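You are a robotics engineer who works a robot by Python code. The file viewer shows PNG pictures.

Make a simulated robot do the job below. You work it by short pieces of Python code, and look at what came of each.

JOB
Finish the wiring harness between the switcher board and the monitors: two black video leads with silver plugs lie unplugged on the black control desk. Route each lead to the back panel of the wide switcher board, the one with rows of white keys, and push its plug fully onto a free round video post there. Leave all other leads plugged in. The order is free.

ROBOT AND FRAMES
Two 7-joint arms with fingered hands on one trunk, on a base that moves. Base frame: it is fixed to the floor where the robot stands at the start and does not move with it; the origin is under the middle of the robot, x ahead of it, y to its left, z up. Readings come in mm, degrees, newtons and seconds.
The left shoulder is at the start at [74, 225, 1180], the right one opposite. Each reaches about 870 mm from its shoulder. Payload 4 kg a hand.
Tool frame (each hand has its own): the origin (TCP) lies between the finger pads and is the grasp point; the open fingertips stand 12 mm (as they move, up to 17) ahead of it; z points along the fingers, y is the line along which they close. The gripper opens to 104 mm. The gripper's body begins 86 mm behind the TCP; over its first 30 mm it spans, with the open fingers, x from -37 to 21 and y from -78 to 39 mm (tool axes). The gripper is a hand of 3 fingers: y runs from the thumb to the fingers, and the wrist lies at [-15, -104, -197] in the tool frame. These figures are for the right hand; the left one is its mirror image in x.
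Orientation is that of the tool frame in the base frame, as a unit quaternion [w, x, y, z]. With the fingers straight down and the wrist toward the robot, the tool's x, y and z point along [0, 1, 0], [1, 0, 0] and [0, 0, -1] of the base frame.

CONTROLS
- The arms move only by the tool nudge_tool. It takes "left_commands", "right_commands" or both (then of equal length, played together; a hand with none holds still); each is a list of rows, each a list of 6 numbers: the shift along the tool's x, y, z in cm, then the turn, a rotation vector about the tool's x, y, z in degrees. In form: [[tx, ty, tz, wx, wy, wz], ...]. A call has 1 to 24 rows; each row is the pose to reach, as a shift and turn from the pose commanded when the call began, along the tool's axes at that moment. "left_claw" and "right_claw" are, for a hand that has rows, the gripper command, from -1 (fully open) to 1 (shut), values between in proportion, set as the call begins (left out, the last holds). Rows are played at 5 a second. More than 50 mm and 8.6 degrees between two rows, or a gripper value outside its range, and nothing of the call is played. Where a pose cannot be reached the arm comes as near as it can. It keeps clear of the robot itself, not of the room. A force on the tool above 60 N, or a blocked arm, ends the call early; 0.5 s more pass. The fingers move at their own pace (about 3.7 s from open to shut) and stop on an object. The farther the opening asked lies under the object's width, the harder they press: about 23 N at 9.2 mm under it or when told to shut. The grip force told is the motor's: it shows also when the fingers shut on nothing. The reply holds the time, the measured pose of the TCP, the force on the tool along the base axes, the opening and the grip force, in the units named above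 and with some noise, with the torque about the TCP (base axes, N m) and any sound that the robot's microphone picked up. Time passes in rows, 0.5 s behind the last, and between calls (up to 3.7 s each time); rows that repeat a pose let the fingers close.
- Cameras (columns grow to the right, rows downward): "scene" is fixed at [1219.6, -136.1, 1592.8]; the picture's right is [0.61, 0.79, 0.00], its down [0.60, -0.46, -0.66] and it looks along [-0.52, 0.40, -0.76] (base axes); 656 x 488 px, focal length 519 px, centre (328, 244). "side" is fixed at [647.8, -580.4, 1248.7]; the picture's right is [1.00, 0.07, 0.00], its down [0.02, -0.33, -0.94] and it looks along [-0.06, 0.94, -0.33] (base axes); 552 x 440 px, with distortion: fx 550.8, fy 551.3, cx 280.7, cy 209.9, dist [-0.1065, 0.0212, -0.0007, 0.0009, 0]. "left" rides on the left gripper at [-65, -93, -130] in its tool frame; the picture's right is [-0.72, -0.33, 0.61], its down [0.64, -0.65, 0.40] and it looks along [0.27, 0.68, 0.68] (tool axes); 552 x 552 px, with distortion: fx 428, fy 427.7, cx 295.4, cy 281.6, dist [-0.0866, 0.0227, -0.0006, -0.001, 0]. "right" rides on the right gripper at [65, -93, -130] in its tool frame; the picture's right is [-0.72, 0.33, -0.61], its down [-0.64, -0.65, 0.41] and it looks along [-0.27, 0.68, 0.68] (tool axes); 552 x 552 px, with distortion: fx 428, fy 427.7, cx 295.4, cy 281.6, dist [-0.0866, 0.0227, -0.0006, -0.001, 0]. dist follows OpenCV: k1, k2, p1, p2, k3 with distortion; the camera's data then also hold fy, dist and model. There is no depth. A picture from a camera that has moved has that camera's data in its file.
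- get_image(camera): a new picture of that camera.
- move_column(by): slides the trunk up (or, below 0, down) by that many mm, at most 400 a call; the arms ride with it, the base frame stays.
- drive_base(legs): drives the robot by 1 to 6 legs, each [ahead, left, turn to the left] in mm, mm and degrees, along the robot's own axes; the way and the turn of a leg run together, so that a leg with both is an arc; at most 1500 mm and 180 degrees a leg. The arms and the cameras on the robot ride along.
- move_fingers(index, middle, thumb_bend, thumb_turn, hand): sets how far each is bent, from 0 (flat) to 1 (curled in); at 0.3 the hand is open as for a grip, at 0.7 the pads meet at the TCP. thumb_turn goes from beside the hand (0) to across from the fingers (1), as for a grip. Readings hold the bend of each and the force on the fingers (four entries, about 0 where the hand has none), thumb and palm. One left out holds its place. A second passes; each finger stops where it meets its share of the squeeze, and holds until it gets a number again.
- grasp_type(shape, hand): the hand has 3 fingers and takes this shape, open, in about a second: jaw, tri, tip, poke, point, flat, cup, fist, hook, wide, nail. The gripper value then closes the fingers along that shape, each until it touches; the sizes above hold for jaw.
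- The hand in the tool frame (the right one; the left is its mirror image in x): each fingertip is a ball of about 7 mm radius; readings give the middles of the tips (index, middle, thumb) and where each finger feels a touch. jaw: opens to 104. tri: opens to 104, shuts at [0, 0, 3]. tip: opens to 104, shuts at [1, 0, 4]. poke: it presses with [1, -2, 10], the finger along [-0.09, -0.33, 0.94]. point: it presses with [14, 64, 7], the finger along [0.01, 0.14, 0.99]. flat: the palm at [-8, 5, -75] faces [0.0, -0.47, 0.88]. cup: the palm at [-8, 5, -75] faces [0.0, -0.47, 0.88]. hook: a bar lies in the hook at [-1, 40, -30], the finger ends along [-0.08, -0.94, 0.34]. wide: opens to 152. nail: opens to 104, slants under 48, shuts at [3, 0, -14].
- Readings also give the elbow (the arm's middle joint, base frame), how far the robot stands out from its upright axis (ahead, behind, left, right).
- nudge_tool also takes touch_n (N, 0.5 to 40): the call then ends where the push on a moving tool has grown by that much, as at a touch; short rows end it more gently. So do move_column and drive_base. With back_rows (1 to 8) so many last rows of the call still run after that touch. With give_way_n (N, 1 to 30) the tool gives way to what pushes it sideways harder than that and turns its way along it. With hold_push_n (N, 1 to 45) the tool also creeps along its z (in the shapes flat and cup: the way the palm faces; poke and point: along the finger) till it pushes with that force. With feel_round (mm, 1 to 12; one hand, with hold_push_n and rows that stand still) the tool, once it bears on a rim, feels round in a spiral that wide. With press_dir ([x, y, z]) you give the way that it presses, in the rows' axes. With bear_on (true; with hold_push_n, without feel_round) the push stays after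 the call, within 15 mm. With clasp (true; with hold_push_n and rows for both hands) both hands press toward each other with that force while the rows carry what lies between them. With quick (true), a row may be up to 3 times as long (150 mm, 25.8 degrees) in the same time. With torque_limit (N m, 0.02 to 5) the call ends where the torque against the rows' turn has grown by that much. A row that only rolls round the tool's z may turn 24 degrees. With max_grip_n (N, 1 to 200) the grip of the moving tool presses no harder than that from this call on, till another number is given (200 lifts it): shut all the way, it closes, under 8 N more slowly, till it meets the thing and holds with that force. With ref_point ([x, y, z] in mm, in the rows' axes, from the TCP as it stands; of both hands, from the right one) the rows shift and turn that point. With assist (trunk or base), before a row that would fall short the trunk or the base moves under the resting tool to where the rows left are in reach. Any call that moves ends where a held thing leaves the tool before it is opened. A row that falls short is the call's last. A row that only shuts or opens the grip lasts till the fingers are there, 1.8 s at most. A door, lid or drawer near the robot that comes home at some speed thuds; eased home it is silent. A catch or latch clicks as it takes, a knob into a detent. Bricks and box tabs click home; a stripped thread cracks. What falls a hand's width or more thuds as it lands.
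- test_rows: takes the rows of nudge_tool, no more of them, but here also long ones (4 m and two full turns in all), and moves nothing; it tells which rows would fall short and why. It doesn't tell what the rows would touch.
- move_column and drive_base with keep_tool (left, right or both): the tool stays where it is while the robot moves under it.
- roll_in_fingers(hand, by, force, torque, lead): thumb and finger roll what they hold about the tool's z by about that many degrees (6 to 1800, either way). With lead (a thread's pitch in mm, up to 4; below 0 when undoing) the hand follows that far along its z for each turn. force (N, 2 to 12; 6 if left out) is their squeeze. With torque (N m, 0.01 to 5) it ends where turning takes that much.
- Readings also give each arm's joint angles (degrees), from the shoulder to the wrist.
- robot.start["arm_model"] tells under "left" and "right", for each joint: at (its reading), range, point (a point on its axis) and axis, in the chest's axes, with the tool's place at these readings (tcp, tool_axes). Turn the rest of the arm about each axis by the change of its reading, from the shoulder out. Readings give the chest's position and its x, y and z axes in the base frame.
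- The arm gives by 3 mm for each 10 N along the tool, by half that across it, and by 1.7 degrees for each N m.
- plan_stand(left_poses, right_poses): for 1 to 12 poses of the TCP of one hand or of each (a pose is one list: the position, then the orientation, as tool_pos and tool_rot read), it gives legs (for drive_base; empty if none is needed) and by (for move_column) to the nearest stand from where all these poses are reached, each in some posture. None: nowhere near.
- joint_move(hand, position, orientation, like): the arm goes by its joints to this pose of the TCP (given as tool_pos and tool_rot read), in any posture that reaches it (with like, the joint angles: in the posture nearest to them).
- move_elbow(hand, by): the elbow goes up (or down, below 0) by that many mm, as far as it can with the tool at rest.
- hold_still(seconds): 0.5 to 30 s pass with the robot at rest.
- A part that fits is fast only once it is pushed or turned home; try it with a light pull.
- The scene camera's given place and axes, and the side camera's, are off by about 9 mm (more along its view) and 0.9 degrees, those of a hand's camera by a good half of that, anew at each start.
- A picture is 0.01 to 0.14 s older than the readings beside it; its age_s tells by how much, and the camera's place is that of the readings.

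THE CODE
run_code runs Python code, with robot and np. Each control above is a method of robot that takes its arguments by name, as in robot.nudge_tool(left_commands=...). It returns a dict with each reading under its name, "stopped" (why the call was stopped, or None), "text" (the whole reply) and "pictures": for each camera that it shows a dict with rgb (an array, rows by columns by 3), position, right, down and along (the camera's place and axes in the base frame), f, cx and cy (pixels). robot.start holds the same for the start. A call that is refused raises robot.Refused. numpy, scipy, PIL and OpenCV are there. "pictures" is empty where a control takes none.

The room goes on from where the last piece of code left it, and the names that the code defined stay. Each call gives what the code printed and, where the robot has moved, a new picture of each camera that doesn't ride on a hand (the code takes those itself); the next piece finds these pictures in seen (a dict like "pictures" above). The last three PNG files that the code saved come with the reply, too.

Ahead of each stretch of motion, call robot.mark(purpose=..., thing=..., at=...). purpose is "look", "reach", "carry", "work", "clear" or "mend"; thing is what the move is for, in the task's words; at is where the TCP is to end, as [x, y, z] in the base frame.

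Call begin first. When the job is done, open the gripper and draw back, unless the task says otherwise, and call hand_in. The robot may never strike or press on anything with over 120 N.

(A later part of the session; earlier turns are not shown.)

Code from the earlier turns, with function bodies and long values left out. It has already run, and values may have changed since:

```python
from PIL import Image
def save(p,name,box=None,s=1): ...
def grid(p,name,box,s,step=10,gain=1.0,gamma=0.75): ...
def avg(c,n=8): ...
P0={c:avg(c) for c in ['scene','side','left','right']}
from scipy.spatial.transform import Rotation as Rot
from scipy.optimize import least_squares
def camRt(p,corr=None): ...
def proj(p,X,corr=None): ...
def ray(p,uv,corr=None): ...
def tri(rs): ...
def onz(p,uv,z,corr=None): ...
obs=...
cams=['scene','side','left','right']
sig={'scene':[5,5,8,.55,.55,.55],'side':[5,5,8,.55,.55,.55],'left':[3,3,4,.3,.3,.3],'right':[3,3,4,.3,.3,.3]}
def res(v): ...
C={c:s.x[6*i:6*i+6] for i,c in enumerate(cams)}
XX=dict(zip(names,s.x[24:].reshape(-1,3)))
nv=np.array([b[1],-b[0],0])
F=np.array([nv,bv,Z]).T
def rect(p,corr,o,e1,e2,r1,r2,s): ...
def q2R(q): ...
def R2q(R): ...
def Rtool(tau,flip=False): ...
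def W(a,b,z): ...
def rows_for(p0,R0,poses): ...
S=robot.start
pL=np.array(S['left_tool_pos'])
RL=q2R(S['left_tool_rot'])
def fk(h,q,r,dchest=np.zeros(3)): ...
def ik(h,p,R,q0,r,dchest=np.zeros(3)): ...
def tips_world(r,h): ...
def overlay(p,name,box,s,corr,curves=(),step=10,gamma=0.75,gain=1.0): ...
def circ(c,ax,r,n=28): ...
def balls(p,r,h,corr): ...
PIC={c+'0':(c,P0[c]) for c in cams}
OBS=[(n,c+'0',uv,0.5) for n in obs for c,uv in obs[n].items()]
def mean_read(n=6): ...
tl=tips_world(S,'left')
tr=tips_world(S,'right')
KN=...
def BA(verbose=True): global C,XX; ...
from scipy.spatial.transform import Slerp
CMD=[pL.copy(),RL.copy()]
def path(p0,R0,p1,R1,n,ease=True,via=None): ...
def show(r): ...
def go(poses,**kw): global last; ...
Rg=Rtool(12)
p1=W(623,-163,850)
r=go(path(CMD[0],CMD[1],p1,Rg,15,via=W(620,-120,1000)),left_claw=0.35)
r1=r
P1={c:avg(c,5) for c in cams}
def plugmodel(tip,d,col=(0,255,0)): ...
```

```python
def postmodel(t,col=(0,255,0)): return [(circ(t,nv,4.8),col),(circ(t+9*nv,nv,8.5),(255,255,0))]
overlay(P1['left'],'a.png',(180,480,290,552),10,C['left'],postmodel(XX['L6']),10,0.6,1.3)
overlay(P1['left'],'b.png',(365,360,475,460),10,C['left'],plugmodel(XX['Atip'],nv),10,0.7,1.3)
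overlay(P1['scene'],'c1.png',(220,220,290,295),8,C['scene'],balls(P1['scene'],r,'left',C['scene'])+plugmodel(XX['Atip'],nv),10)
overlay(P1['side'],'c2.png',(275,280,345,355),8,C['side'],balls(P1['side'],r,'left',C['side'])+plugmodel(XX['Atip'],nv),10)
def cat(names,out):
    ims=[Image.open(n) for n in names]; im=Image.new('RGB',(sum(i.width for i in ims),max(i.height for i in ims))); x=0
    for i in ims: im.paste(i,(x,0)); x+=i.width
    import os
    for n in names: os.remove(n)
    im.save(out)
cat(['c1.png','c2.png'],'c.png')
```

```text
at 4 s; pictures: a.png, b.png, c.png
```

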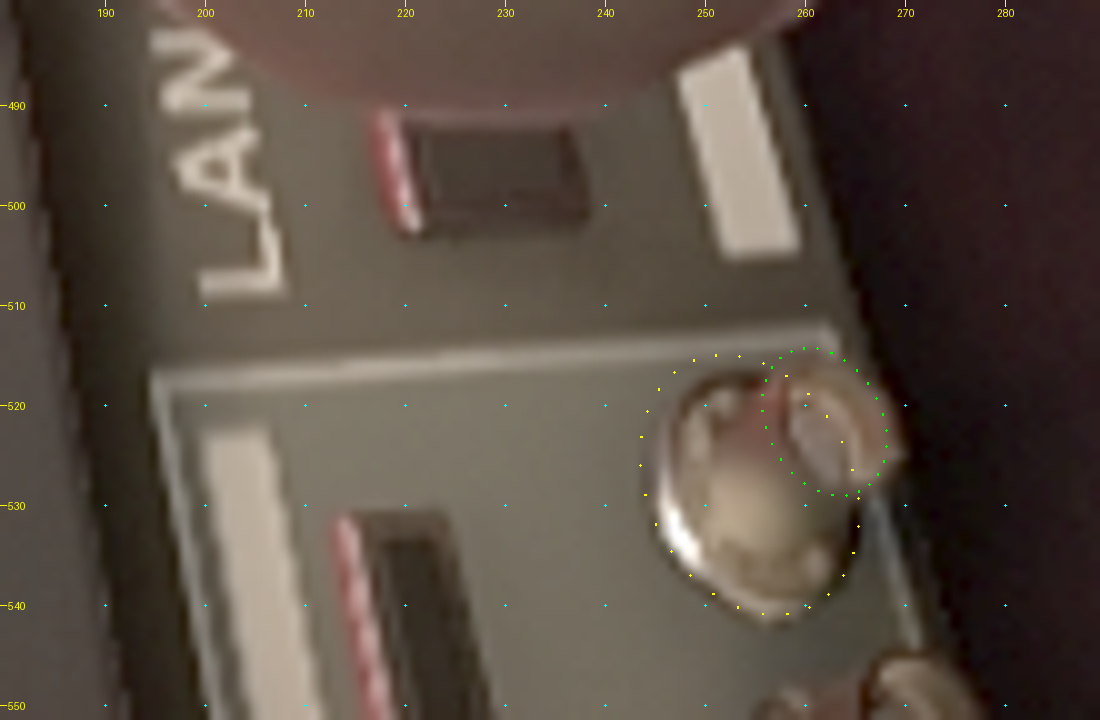

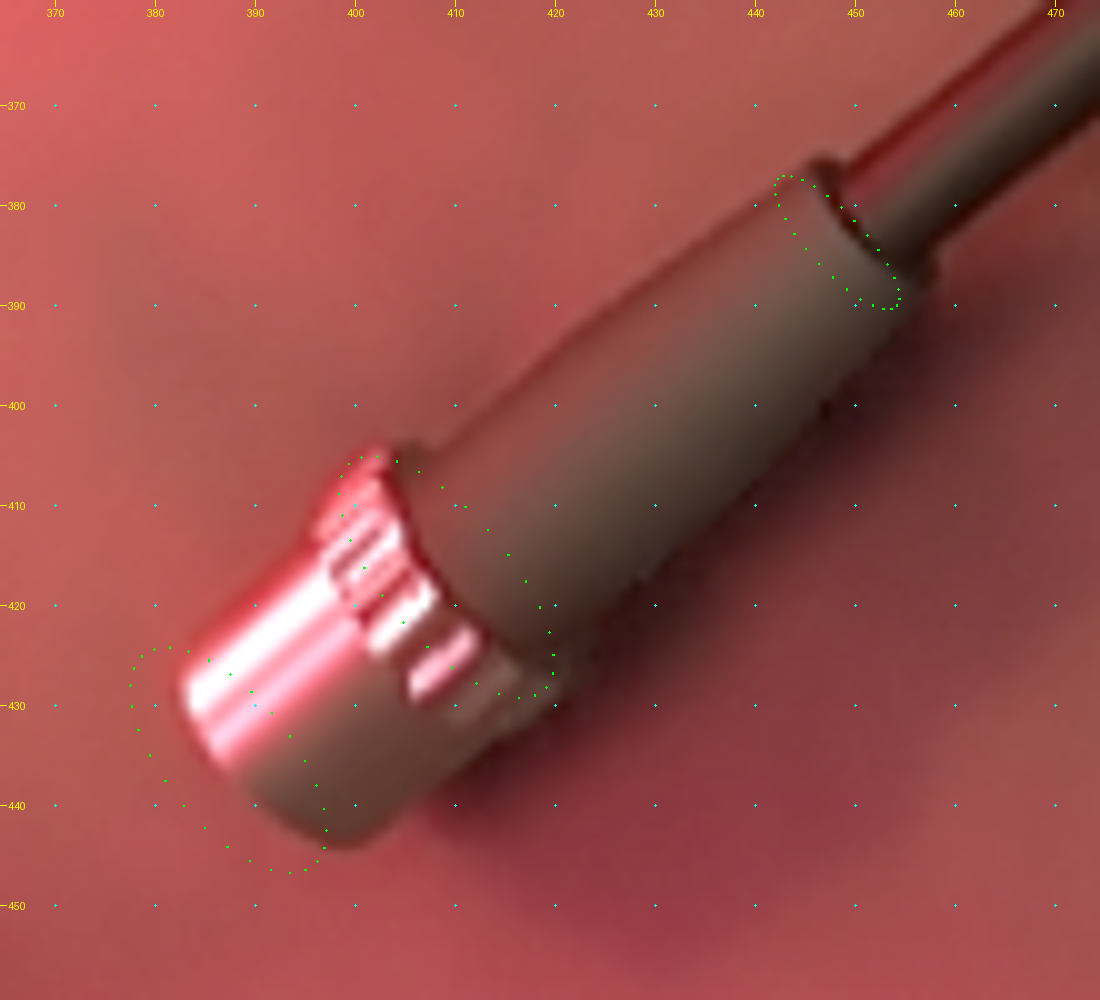

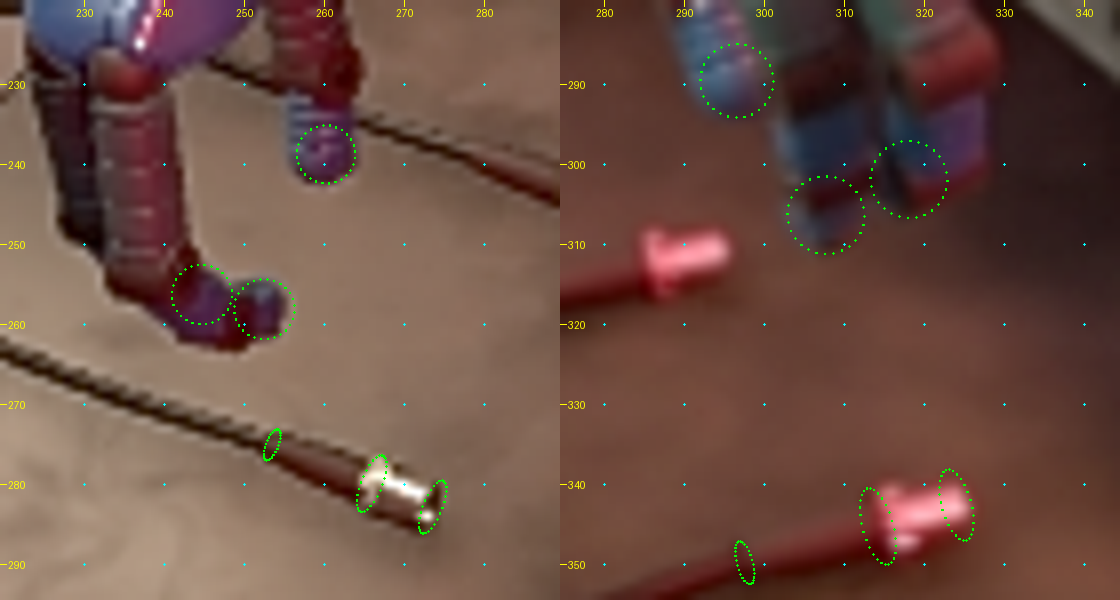

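```python
for c in cams: PIC[c+'1']=(c,P1[c])
OBS+=[('Atip','left1',(391.5,434.3),.8),('Aboot','left1',(451.7,381.7),.6),('L6','left1',(263.3,522.0),.6),
      ('L6b','left1',(255.3,529),.6),('L6b','right0',(114.2,121.9),.6),('L6b','left0',(471.3,176.5),1.),
      ('U6b','right0',(16.7,61.3),.6),('U6b','left0',(423,246.5),1.)]
t1=tips_world(r1,'left')
KN+=[(t1[2],'scene1',(259.6,238.8),.6),(t1[1],'scene1',(252.7,258),.6),(t1[2],'side1',(296.2,289.6),.6),(t1[0],'side1',(307.6,305.9),.6),
     (t1[0],'right1',(131.5,194),.8),(t1[1],'right1',(134.7,179),.8),(t1[2],'right1',(81.3,169),.8),
     (t1[0],'left1',(299,317.5),2),(t1[1],'left1',(270,341.5),2)]
BA()
for n in ['Atip','Aboot','Btip','Bboot','L6','L6b','U6','U6b','corner']: print(n,XX[n]@F)
```

```text
{'scene': array([-0.21, -4.57, -5.93,  0.12,  0.3 , -0.56]), 'side': array([-7.  , -1.9 ,  0.44, -0.39, -0.07,  0.58]), 'left': array([-1.  ,  1.29, 10.24,  0.22,  0.11, -0.01]), 'right': array([-2.56,  1.16,  8.32, -0.53, -0.1 , -0.53])}
  big Atip side0 [-1.44  0.39]
  big Btip side0 [-1.34  0.07]
scene0 [ 0.11 -0.  ]; scene0 [-0.66 -0.53]; scene0 [-0.09  0.45]; scene0 [-0.35 -0.74]; side0 [0.21 0.34]; side0 [0.07 0.57]; side0 [ 0.13 -0.74]; side0 [-0.3   0.25]; left0 [ 0.12 -0.53]; left0 [ 1.02 -2.42]; right0 [-0.93 -0.43]; right0 [ 0.27 -0.23]; scene1 [ 0.66 -0.15]; scene1 [-0.13 -0.02]; side1 [ 0.47 -0.33]; side1 [0.25 0.09]; right1 [0.32 0.37]; right1 [ 0.66 -0.  ]; right1 [ 0.26 -0.42]; left1 [0.7  1.93]; left1 [1.03 3.86]; 
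yaw 27.632866004997524
Atip [ 657.76 -162.59  757.31]
Aboot [ 610.96 -162.65  758.31]
Btip [658.19 -53.18 757.66]
Bboot [611.2  -54.48 757.82]
L6 [ 766.   -165.9   769.96]
L6b [ 775.68 -165.84  770.33]
U6 [767.33 -50.68 793.81]
U6b [774.46 -50.67 795.7 ]
corner [ 766.73 -333.03  837.46]
at 4 s; pictures: none, as the robot has not moved
```

```python
robot.mark(purpose='reach',thing='plug of the first black video lead',at=W(624,-163,762).tolist())
r=go(path(CMD[0],CMD[1],W(625,-163.6,766),Rg,8),left_claw=0.55)
r2=r; P2={c:avg(c,4) for c in cams}
def plugmodel(tip,d,col=(0,255,0)):
    return [(circ(tip-d*s,d,rad),col) for s,rad in [(0,6.6),(16.7,7.7),(46.6,4.0)]]
overlay(P2['left'],'a.png',(230,260,450,480),5,C['left'],balls(P2['left'],r,'left',C['left'])+plugmodel(XX['Atip'],nv),20)
overlay(P2['right'],'b.png',(30,160,150,280),8,C['right'],balls(P2['right'],r,'left',C['right'])+plugmodel(XX['Atip'],nv),20)
print(tips_world(r,'left')@F)
```

```text
t 6.0 stopped None | abz [ 623.47 -163.89  767.9 ] cmd [ 625.  -163.6  766. ] rot err [0.11 0.14 0.08]
  F [ 0.01  0.22 -0.8 ] T [0.02 0.04 0.03] open 23.1 grip 0.0 ff [0.1, 0.0, 0.0, 0.0, 0.0, 0.1] tips [[-6.3, 19.5, 4.3], [11.2, 19.2, 4.0], [0.4, -19.5, 2.7]]
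   {"left joints allow a turn about the tool's z of": [100.0, -210.0]}
[[ 618.21 -183.38  762.36]
 [ 635.28 -183.07  766.25]
 [ 624.39 -144.38  765.38]]
at 6 s; pictures: scene, side, a.png, b.png
```

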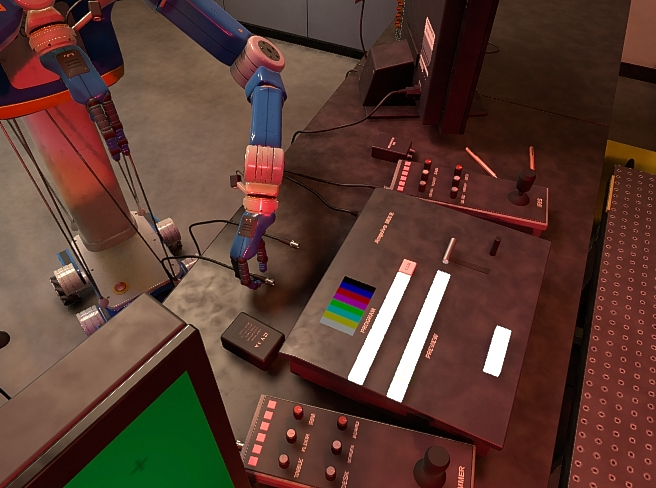

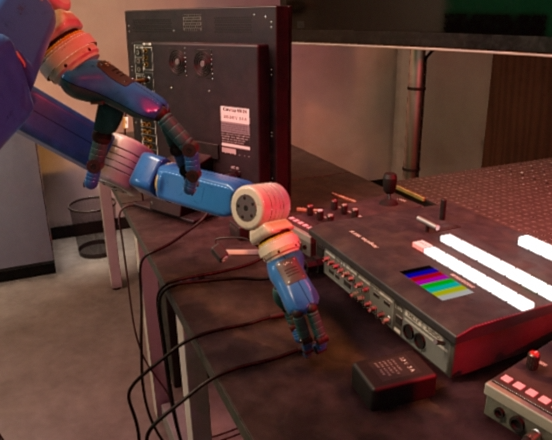

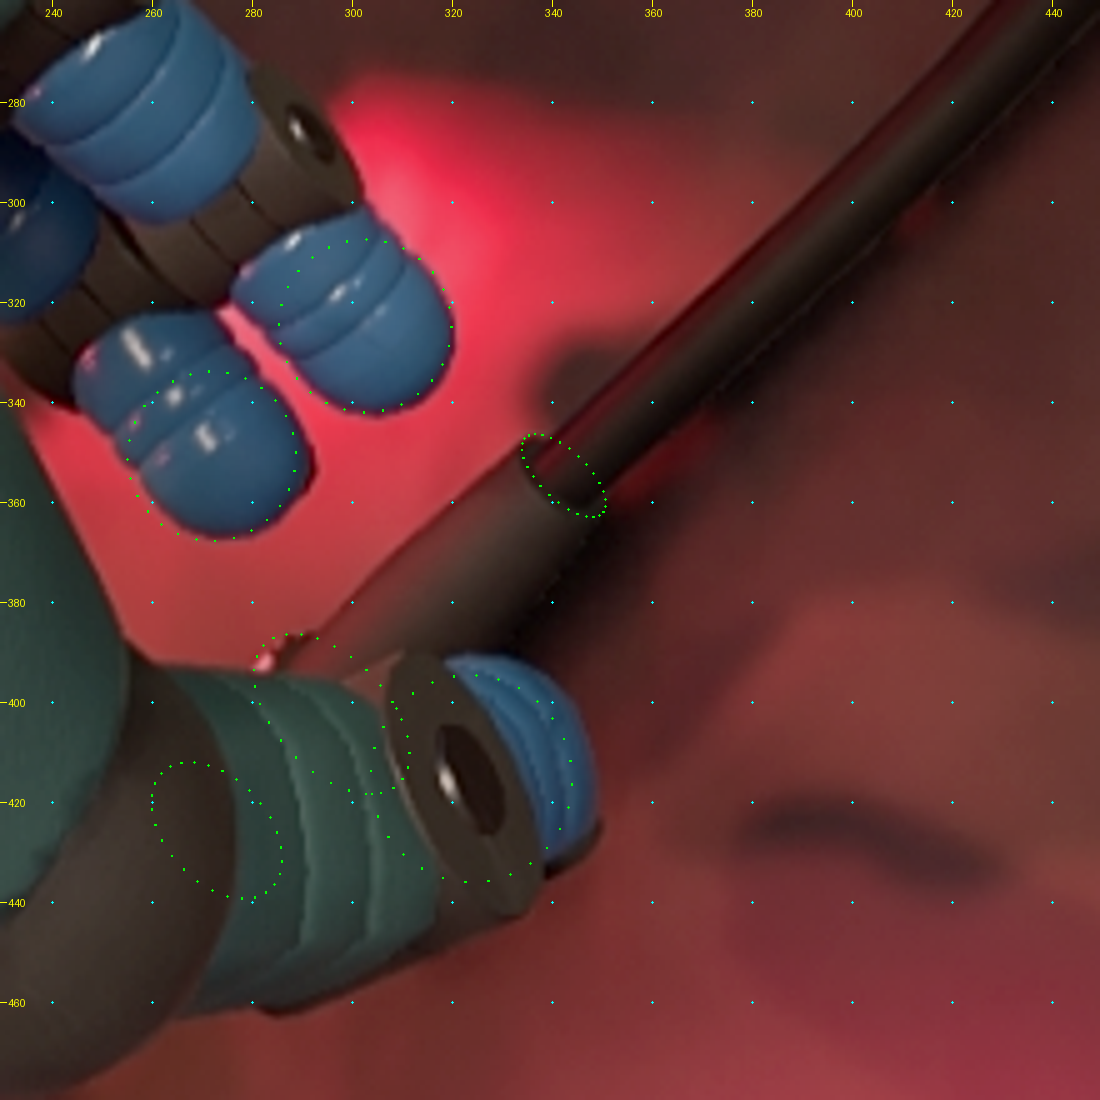

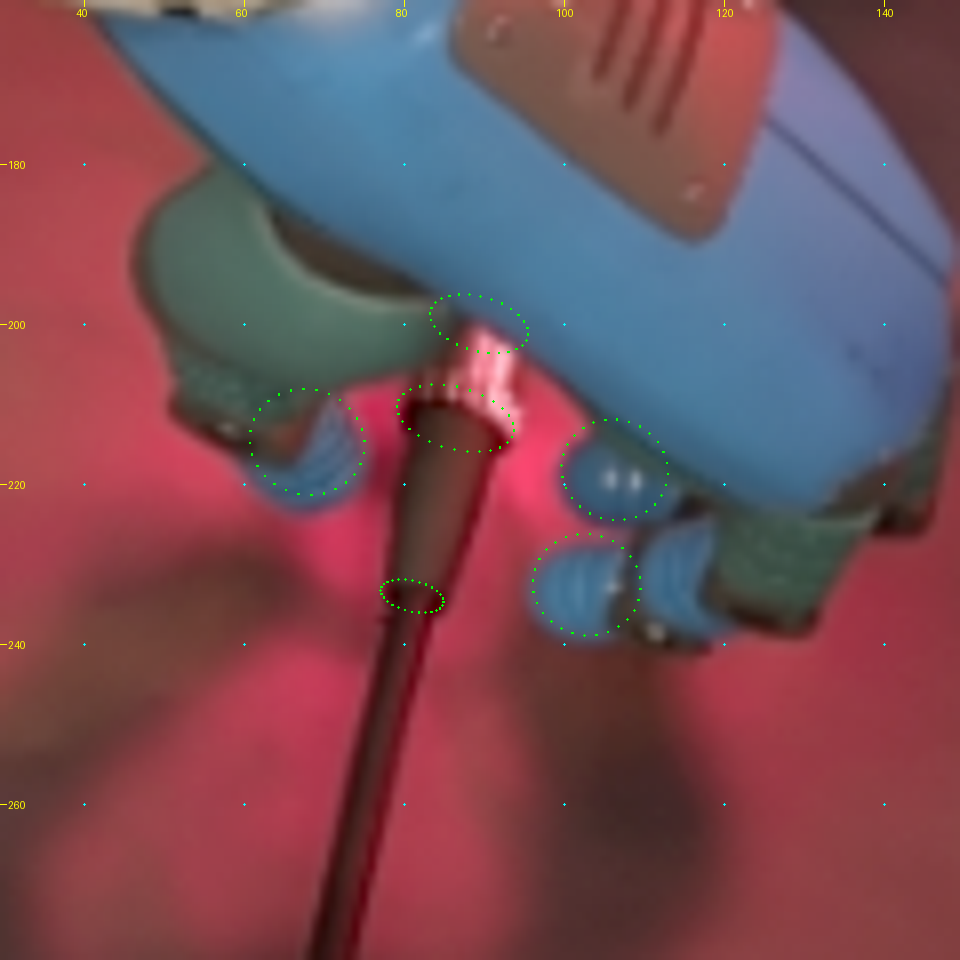

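```python
poses=[(W(625,-162.5,766-1.0*i),Rg) for i in range(1,11)]
r=go(poses,touch_n=2.5); print(r['text'][:600]); print(tips_world(r,'left')@F)
```

```text
t 8.0 stopped stopped in row 8 (left hand): the force on the tool changed by as much as was asked; the commanded pose now lies on the row's line, as far along as the tool got | abz [ 622.49 -161.9   763.3 ] cmd [ 625.  -162.5  756. ] rot err [0.11 0.14 0.08]
  F [-0.28 -0.31  0.2 ] T [-0.02  0.02  0.04] open 24.4 grip 0.1 ff [0.2, 0.1, 0.0, 0.0, 0.0, 0.0] tips [[-5.5, 18.3, 3.3], [11.2, 19.2, 4.0], [0.4, -19.5, 2.7]]
   {"left joints allow a turn about the tool's z of": [100.0, -210.0], 'stopped in row 8 (left hand)': "the force on the tool changed by as much as was asked; the commanded pose now lies on the row's line, as far along as the tool got"}
time_s: 8.0
left_tool_pos: [625.7, 149.0, 763.3]
left_tool_rot: [-0.026, 0.965, 0.241, 0.1]
left_force: [-0.1, -0.4, 0.2]
left_ft_torque: [-0.03, 0.01, 0.04]
left_opening: 24.4
left_grip_force: 0.1
left_shape: jaw
left_bend: [0.62, 0.61, 0.61, 1.0]
left_finger forces: [0.2, 0.1, 0.0, 0.0, 0.0, 0.0]
left_fingertips: [[-5.5, 18.3, 3.3], [11.2, 19.2, 4.0], [0.4, -19.5, 2.7]]
left_joint angles: [34.8, 38.6, -39.5, 82.9, 60.9, -51.6, -35.1]
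left_elbow: [275.6, 388.5, 984.9]
right_tool_pos: [441.5, 3.5, 1070.0]
right_tool_rot: [0.0, 0.707, 0.707, -0.001]
right_force: [-0.9, 0.5, -0.2]
right_ft_torqu
[[ 617.81 -180.19  758.9 ]
 [ 634.3  -181.07  761.65]
 [ 623.41 -142.39  760.78]]
at 8 s; pictures: scene, side
```

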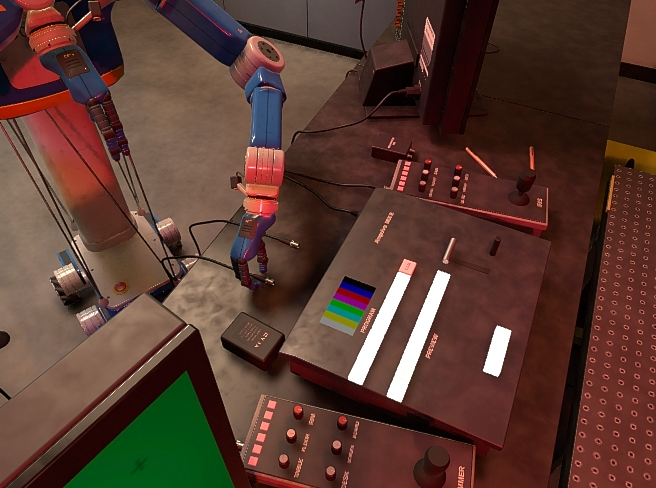

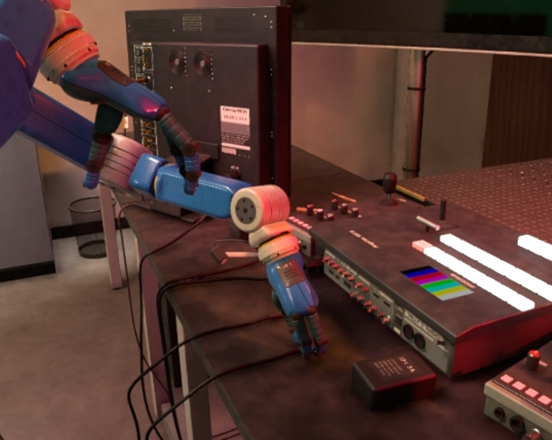

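```python
CMD[0]=W(625,-162.5,761.3)
R9=Rtool(9)
poses=path(CMD[0],CMD[1],W(625.8,-162.9,760.7),R9,3); poses+= [poses[-1]]*5
r=go(poses,left_claw=1.0); print(tips_world(r,'left')@F)
r3=r; P3={c:avg(c,4) for c in cams}
def views(P,r,tip,d,extra=[],ball=True):
    def bx(c,w,h,X):
        u=proj(P[c],X,C[c]); return (int(u[0]-w/2),int(u[1]-h/2),int(u[0]-w/2)+w,int(u[1]-h/2)+h)
    def cv(c): return (balls(P[c],r,'left',C[c]) if ball else [])+plugmodel(tip,d)+extra
    overlay(P['left'],'a.png',bx('left',160,160,tip-35*d),6.5,C['left'],cv('left'),10,0.6,1.3)
    overlay(P['right'],'b.png',bx('right',80,80,tip-20*d),12,C['right'],cv('right'),10,0.6,1.3)
    overlay(P['scene'],'c1.png',bx('scene',50,60,tip-20*d),13,C['scene'],cv('scene'),10,0.6,1.2)
    overlay(P['side'],'c2.png',bx('side',60,70,tip-20*d),11,C['side'],cv('side'),10,0.6,1.3)
    cat(['c1.png','c2.png'],'c.png')
views(P3,r,XX['Atip'],nv)
```

```text
t 10.2 stopped None | abz [ 623.59 -164.52  768.7 ] cmd [ 625.8 -162.9  760.7] rot err [-0.14  2.82 -0.14]
  F [-1.88 -0.13  9.  ] T [ 0.01 -0.   -0.03] open 3.4 grip 4.7 ff [0.0, 3.7, 0.1, 0.0, 0.0, 0.1] tips [[-5.0, 3.6, 2.6], [10.4, 5.9, 3.4], [0.9, -5.5, 1.1]]
   {'left_mean force': [-0.37, -0.53, 3.48], 'left_touch': [None, [6.4, 3.2, 10.4], None], 'right_mean force': [0.03, -0.05, 0.15], "left joints allow a turn about the tool's z of": [80.0, -200.0]}
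[[ 619.06 -168.11  765.35]
 [ 634.38 -170.45  767.02]
 [ 624.66 -159.02  767.74]]
at 11 s; pictures: scene, side, a.png, b.png, c.png
```

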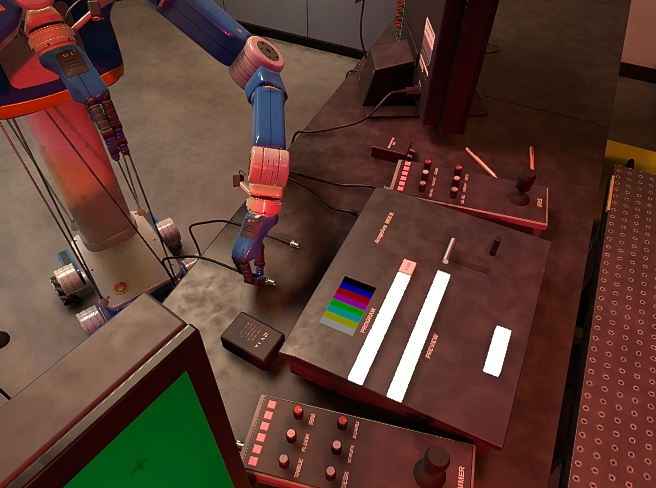

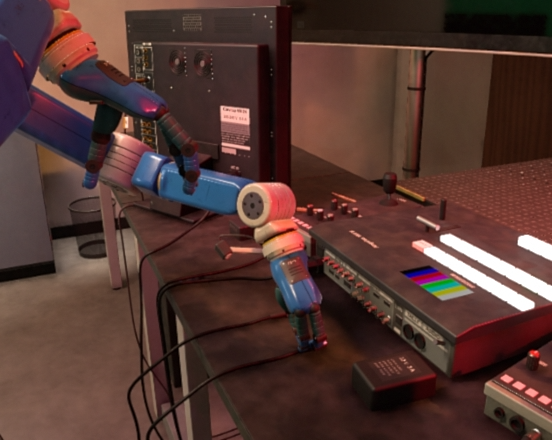

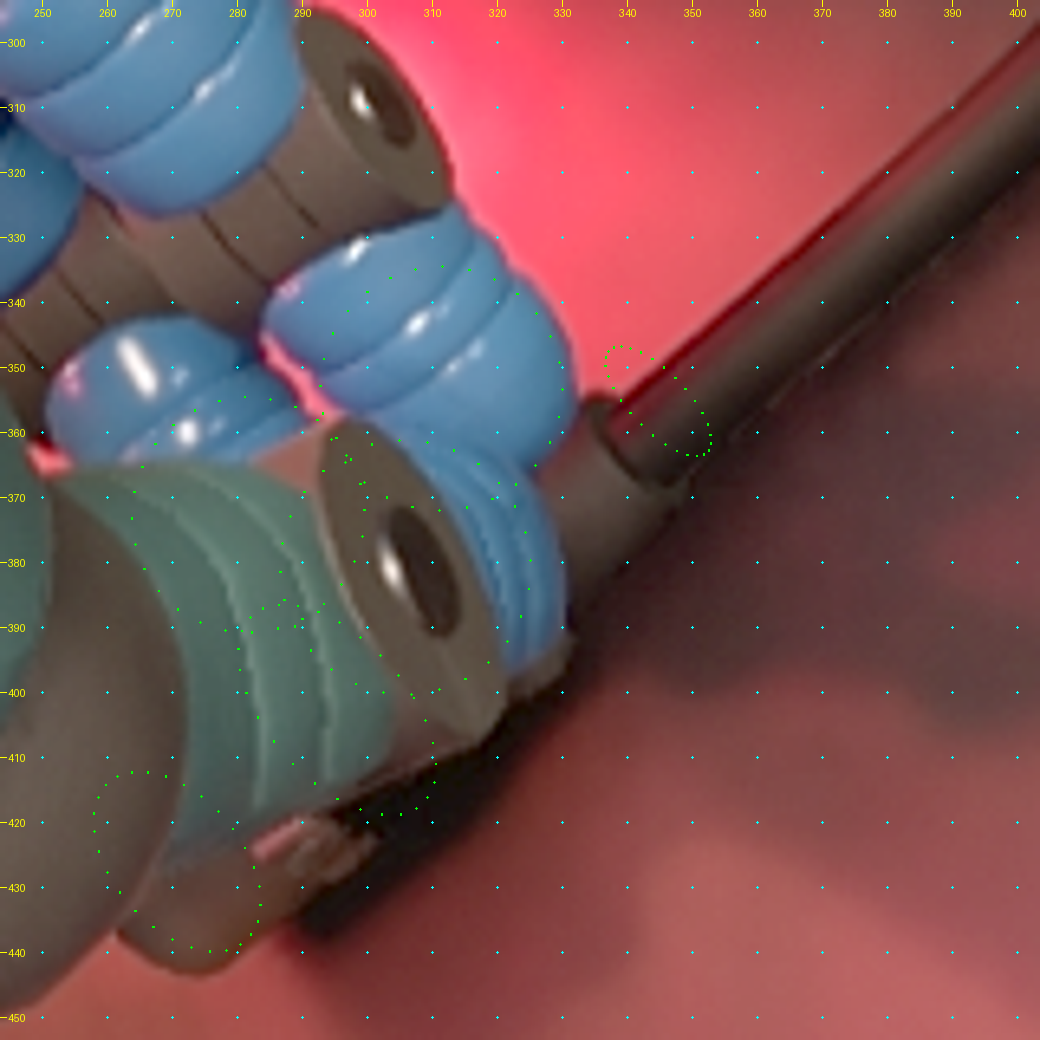

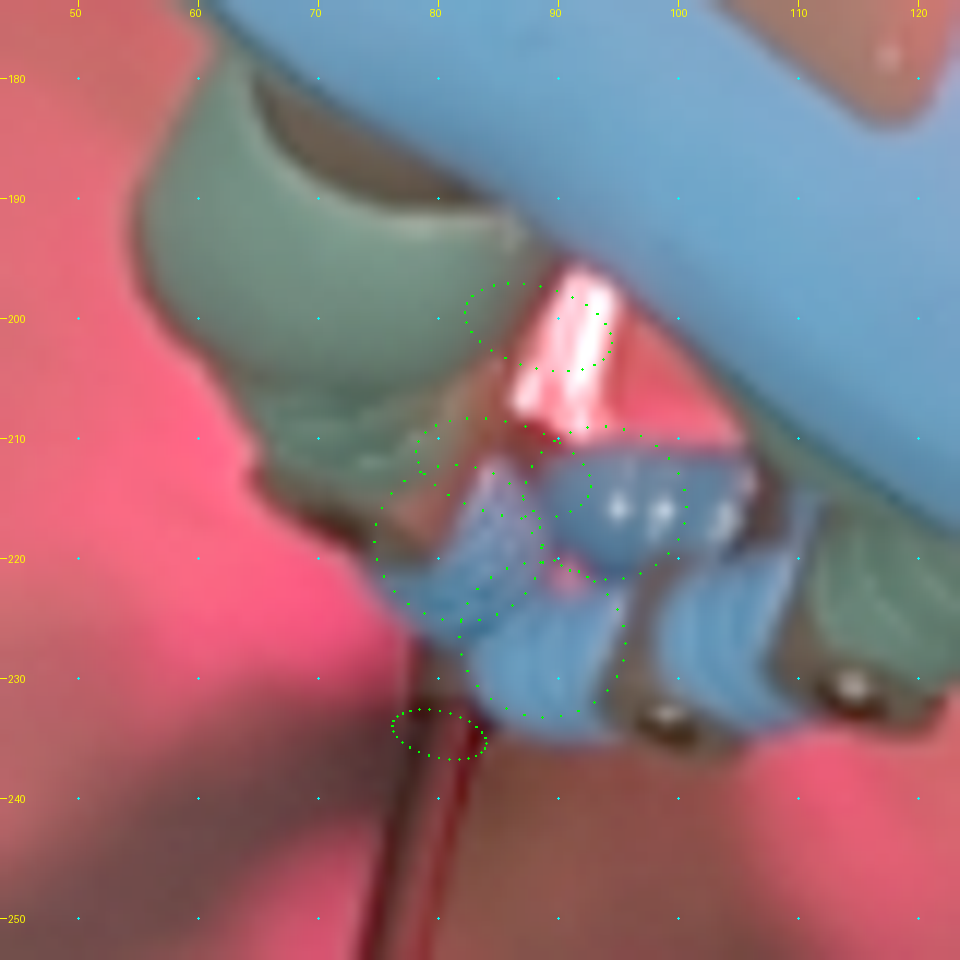

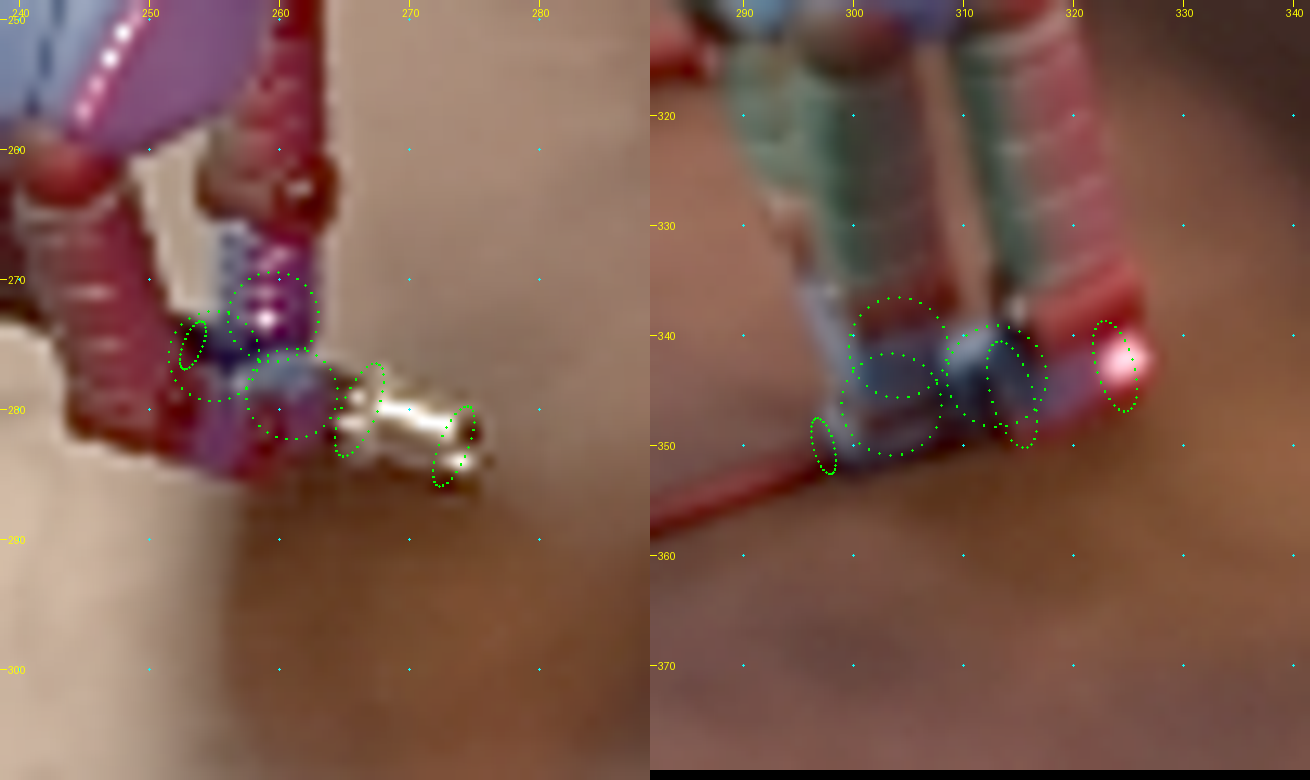

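```python
CAMT={'left':np.array([-65,-93,-130.])}
Rc0,tc0=camRt(P2['left']); Rt2=q2R(r2['left_tool_rot'])
Rct=Rt2.T@Rc0; tct=Rt2.T@(tc0-np.array(r2['left_tool_pos'])); print(tct)
def tcp_from(p):
    Rc,tc=camRt(p); R=Rc@Rct.T; return tc-R@tct,R
pt,Rt=tcp_from(P3['left']); print(pt@F)
print(r3['text'])
for n,o in dict(mcp=dict(scene=(243.5,259),side=(313.5,311)),pip=dict(scene=(248,278),side=(320,338)),boot=dict(left=(341,361.5),right=(80.3,232.5)),tip=dict(scene=(274,283),left=(271,429))).items():
    X,e=tri([ray(P3[c],uv,C[c]) for c,uv in o.items()]); print(n,X@F,Rt.T@(X-pt),np.round(e,1))
grid(P3['scene'],'a.png',(220,210,290,300),11,10,1.2,0.6)
grid(P3['side'],'b.png',(260,255,345,365),9,10,1.3,0.6)
grid(P3['left'],'c.png',(0,150,420,500),2.6,20,1.3,0.6)
```

```text
[ -65.6   -93.89 -128.95]
[ 624.64 -164.67  767.58]
time_s: 10.2
left_tool_pos: [627.9, 147.2, 768.7]
left_tool_rot: [-0.018, 0.968, 0.24, 0.078]
left_force: [-1.6, -1.0, 9.0]
left_mean force: [-0.37, -0.53, 3.48]
left_ft_torque: [0.01, 0.0, -0.03]
left_opening: 3.4
left_grip_force: 4.7
left_shape: jaw
left_bend: [0.71, 0.71, 0.68, 1.0]
left_finger forces: [0.0, 3.7, 0.1, 0.0, 0.0, 0.1]
left_fingertips: [[-5.0, 3.6, 2.6], [10.4, 5.9, 3.4], [0.9, -5.5, 1.1]]
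left_touch: [-, [6.4, 3.2, 10.4], -]
left_joint angles: [36.1, 38.1, -38.9, 80.6, 64.8, -53.3, -36.9]
left_elbow: [282.0, 385.9, 990.1]
right_tool_pos: [442.1, 3.3, 1069.9]
right_tool_rot: [0.0, 0.707, 0.707, -0.001]
right_force: [-0.2, 0.7, 0.5]
right_mean force: [0.03, -0.05, 0.15]
right_ft_torque: [0.0, 0.0, 0.02]
right_opening: 103.7
right_grip_force: 0.1
right_shape: jaw
right_bend: [0.3, 0.3, 0.3, 0.97]
right_finger forces: [0.0, 0.0, 0.0, 0.1, 0.0, 0.0]
right_fingertips: [[6.2, 57.9, 2.8], [-11.4, 59.2, 3.5], [-0.2, -59.3, 1.8]]
right_joint angles: [78.6, 36.7, -53.4, 129.0, 58.4, -112.9, 94.0]
right_elbow: [396.1, -313.0, 1180.2]
left joints allow a turn about the tool's z of: [80.0, -200.0]
trunk travel left (down, up): [-594.0, 346.0]
robot x, y, heading: [-1.7, 0.6, 0.1]
stands out: [664.0, 323.0, 467.0, 383.0]
chest position: [1.8, 0.7, 1177.9]
chest axes: [[1.0, 0.0, -0.0015], [0.0, 1.0, -0.0002], [0.0015, 0.0002, 1.0]]
mcp [ 619.08 -195.35  844.67] [  6.67  30.71 -77.  ] [2.8 2.8]
pip [ 627.33 -202.32  800.03] [  7.76  37.67 -31.61] [2.1 2.1]
boot [ 614.4  -162.33  756.48] [-11.86  -2.35   9.34] [0.1 0.1]
tip [ 658.84 -161.94  756.63] [32.04 -2.71 16.21] [0.1 0.1]
at 11 s; pictures: a.png, b.png, c.png
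```

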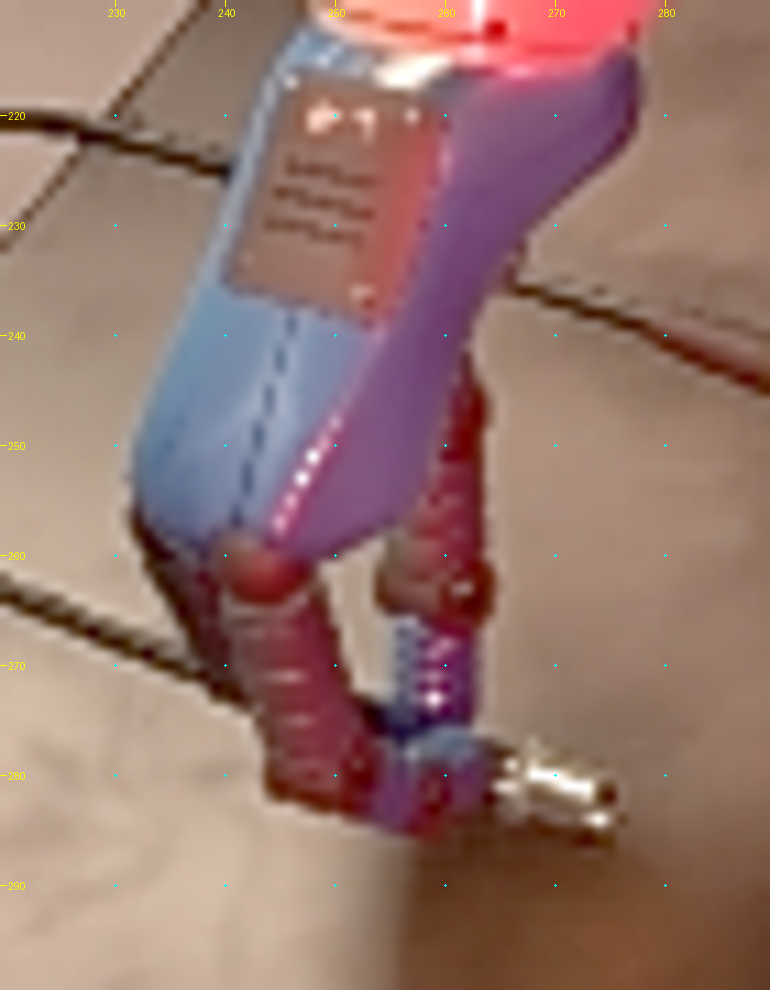

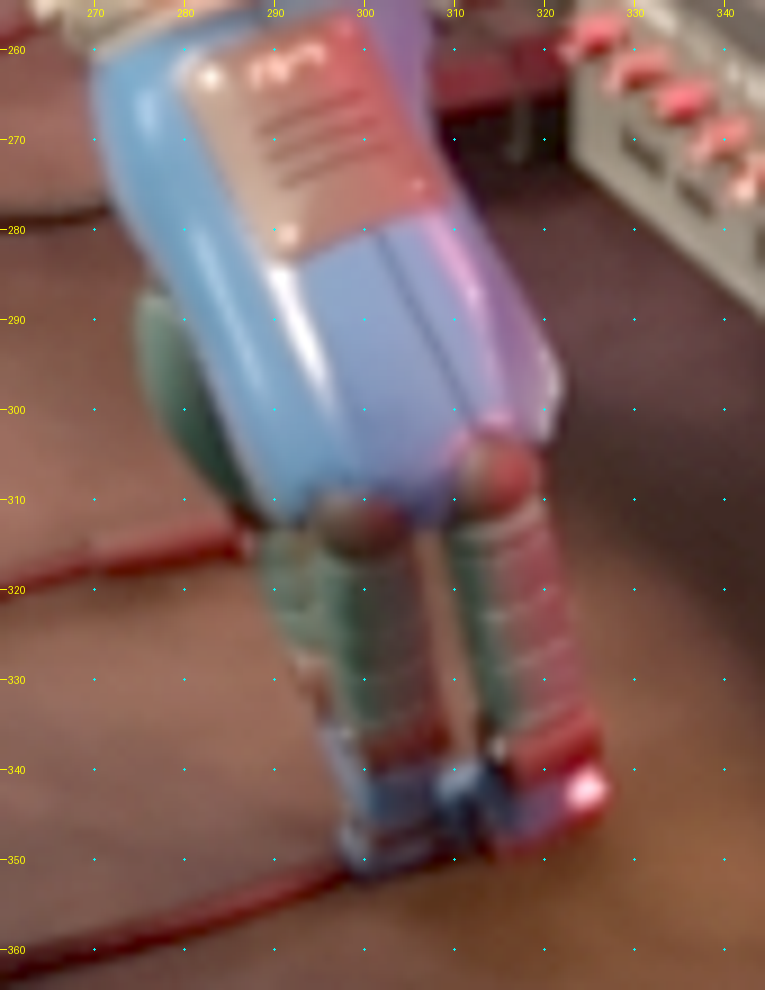

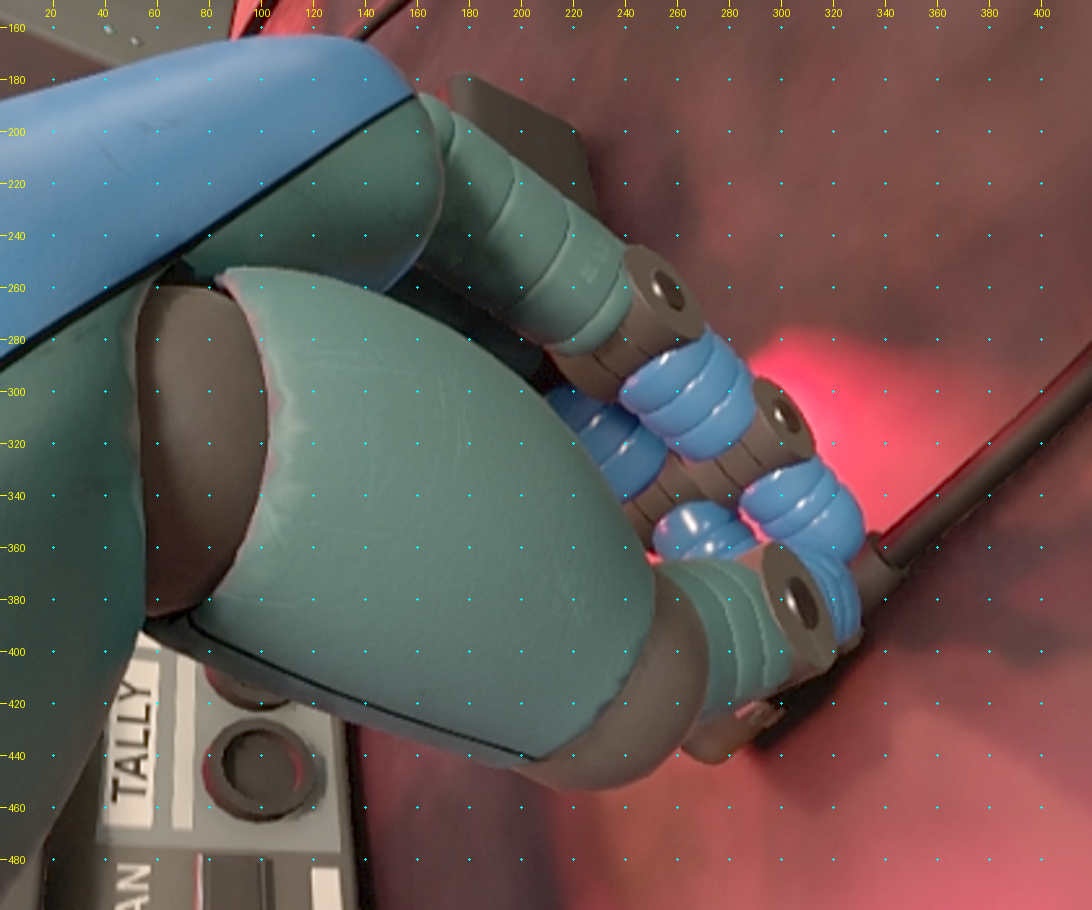

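```python
r=robot.hold_still(seconds=0.5); show(r); print(tips_world(r,'left')@F, r['left_bend'], r['chest position'], r['chest axes'])
```

```text
t 11.1 stopped None | abz [ 623.77 -164.39  768.4 ] cmd [ 625.8 -162.9  760.7] rot err [-0.17  2.82  0.11]
  F [-0.26 -1.34  5.3 ] T [ 0.03  0.01 -0.01] open 3.4 grip 4.9 ff [4.2, 0.4, 0.0, 0.0, 5.2, 0.1] tips [[-5.9, 3.8, 3.5], [10.4, 5.9, 3.4], [0.5, -6.3, 1.0]]
   {'left_mean force': [-0.13, -0.96, 6.59], 'left_touch': [[-5.2, 0.4, 6.2], [6.7, 3.3, 10.0], [-1.1, -2.3, 5.6]], 'right_mean force': [0.21, 0.14, -0.07]}
[[ 618.51 -168.21  764.01]
 [ 634.59 -170.27  766.72]
 [ 624.41 -158.09  767.47]] [0.71, 0.71, 0.68, 1.0] [1.8, 0.7, 1177.8] [[1.0, 0.0, -0.0015], [0.0, 1.0, -0.0002], [0.0015, 0.0002, 1.0]]
at 11 s; pictures: scene, side
```

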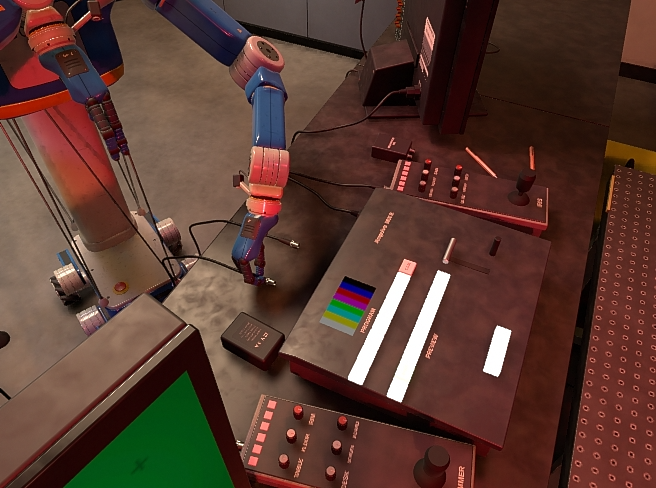

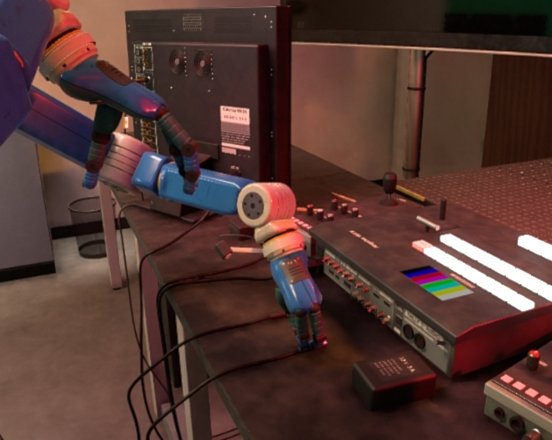

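```python
robot.mark(purpose='mend',thing='plug of the first black video lead',at=W(625,-162.7,762).tolist())
R3=Rtool(3)
poses=path(CMD[0],CMD[1],W(627.3,-162.3,763),R3,4)
poses+=path(poses[-1][0],R3,W(627.3,-162.3,757.5),R3,4)
r=go(poses,left_claw=0.57); print(tips_world(r,'left')@F)
r4=r; P4={c:avg(c,4) for c in cams}
views(P4,r,W(660,-162.3,757.5),nv)
```

```text
t 14.4 stopped None | abz [ 624.83 -163.25  762.7 ] cmd [ 627.3 -162.3  757.5] rot err [-0.1   8.83  0.15]
  F [-0.82 -0.7   3.8 ] T [-0.08  0.06  0.01] open 21.8 grip 0.1 ff [3.6, 0.0, 0.0, 0.1, 0.1, 0.0] tips [[-6.4, 18.8, 2.6], [11.7, 17.8, 4.3], [0.2, -19.0, 3.6]]
   {'left_touch': [[-10.2, 19.0, 12.1], None, None], "left joints allow a turn about the tool's z of": [60.0, -180.0]}
[[ 618.63 -182.07  759.78]
 [ 636.79 -181.02  759.08]
 [ 625.17 -144.25  759.09]]
at 14 s; pictures: scene, side, a.png, b.png, c.png
```

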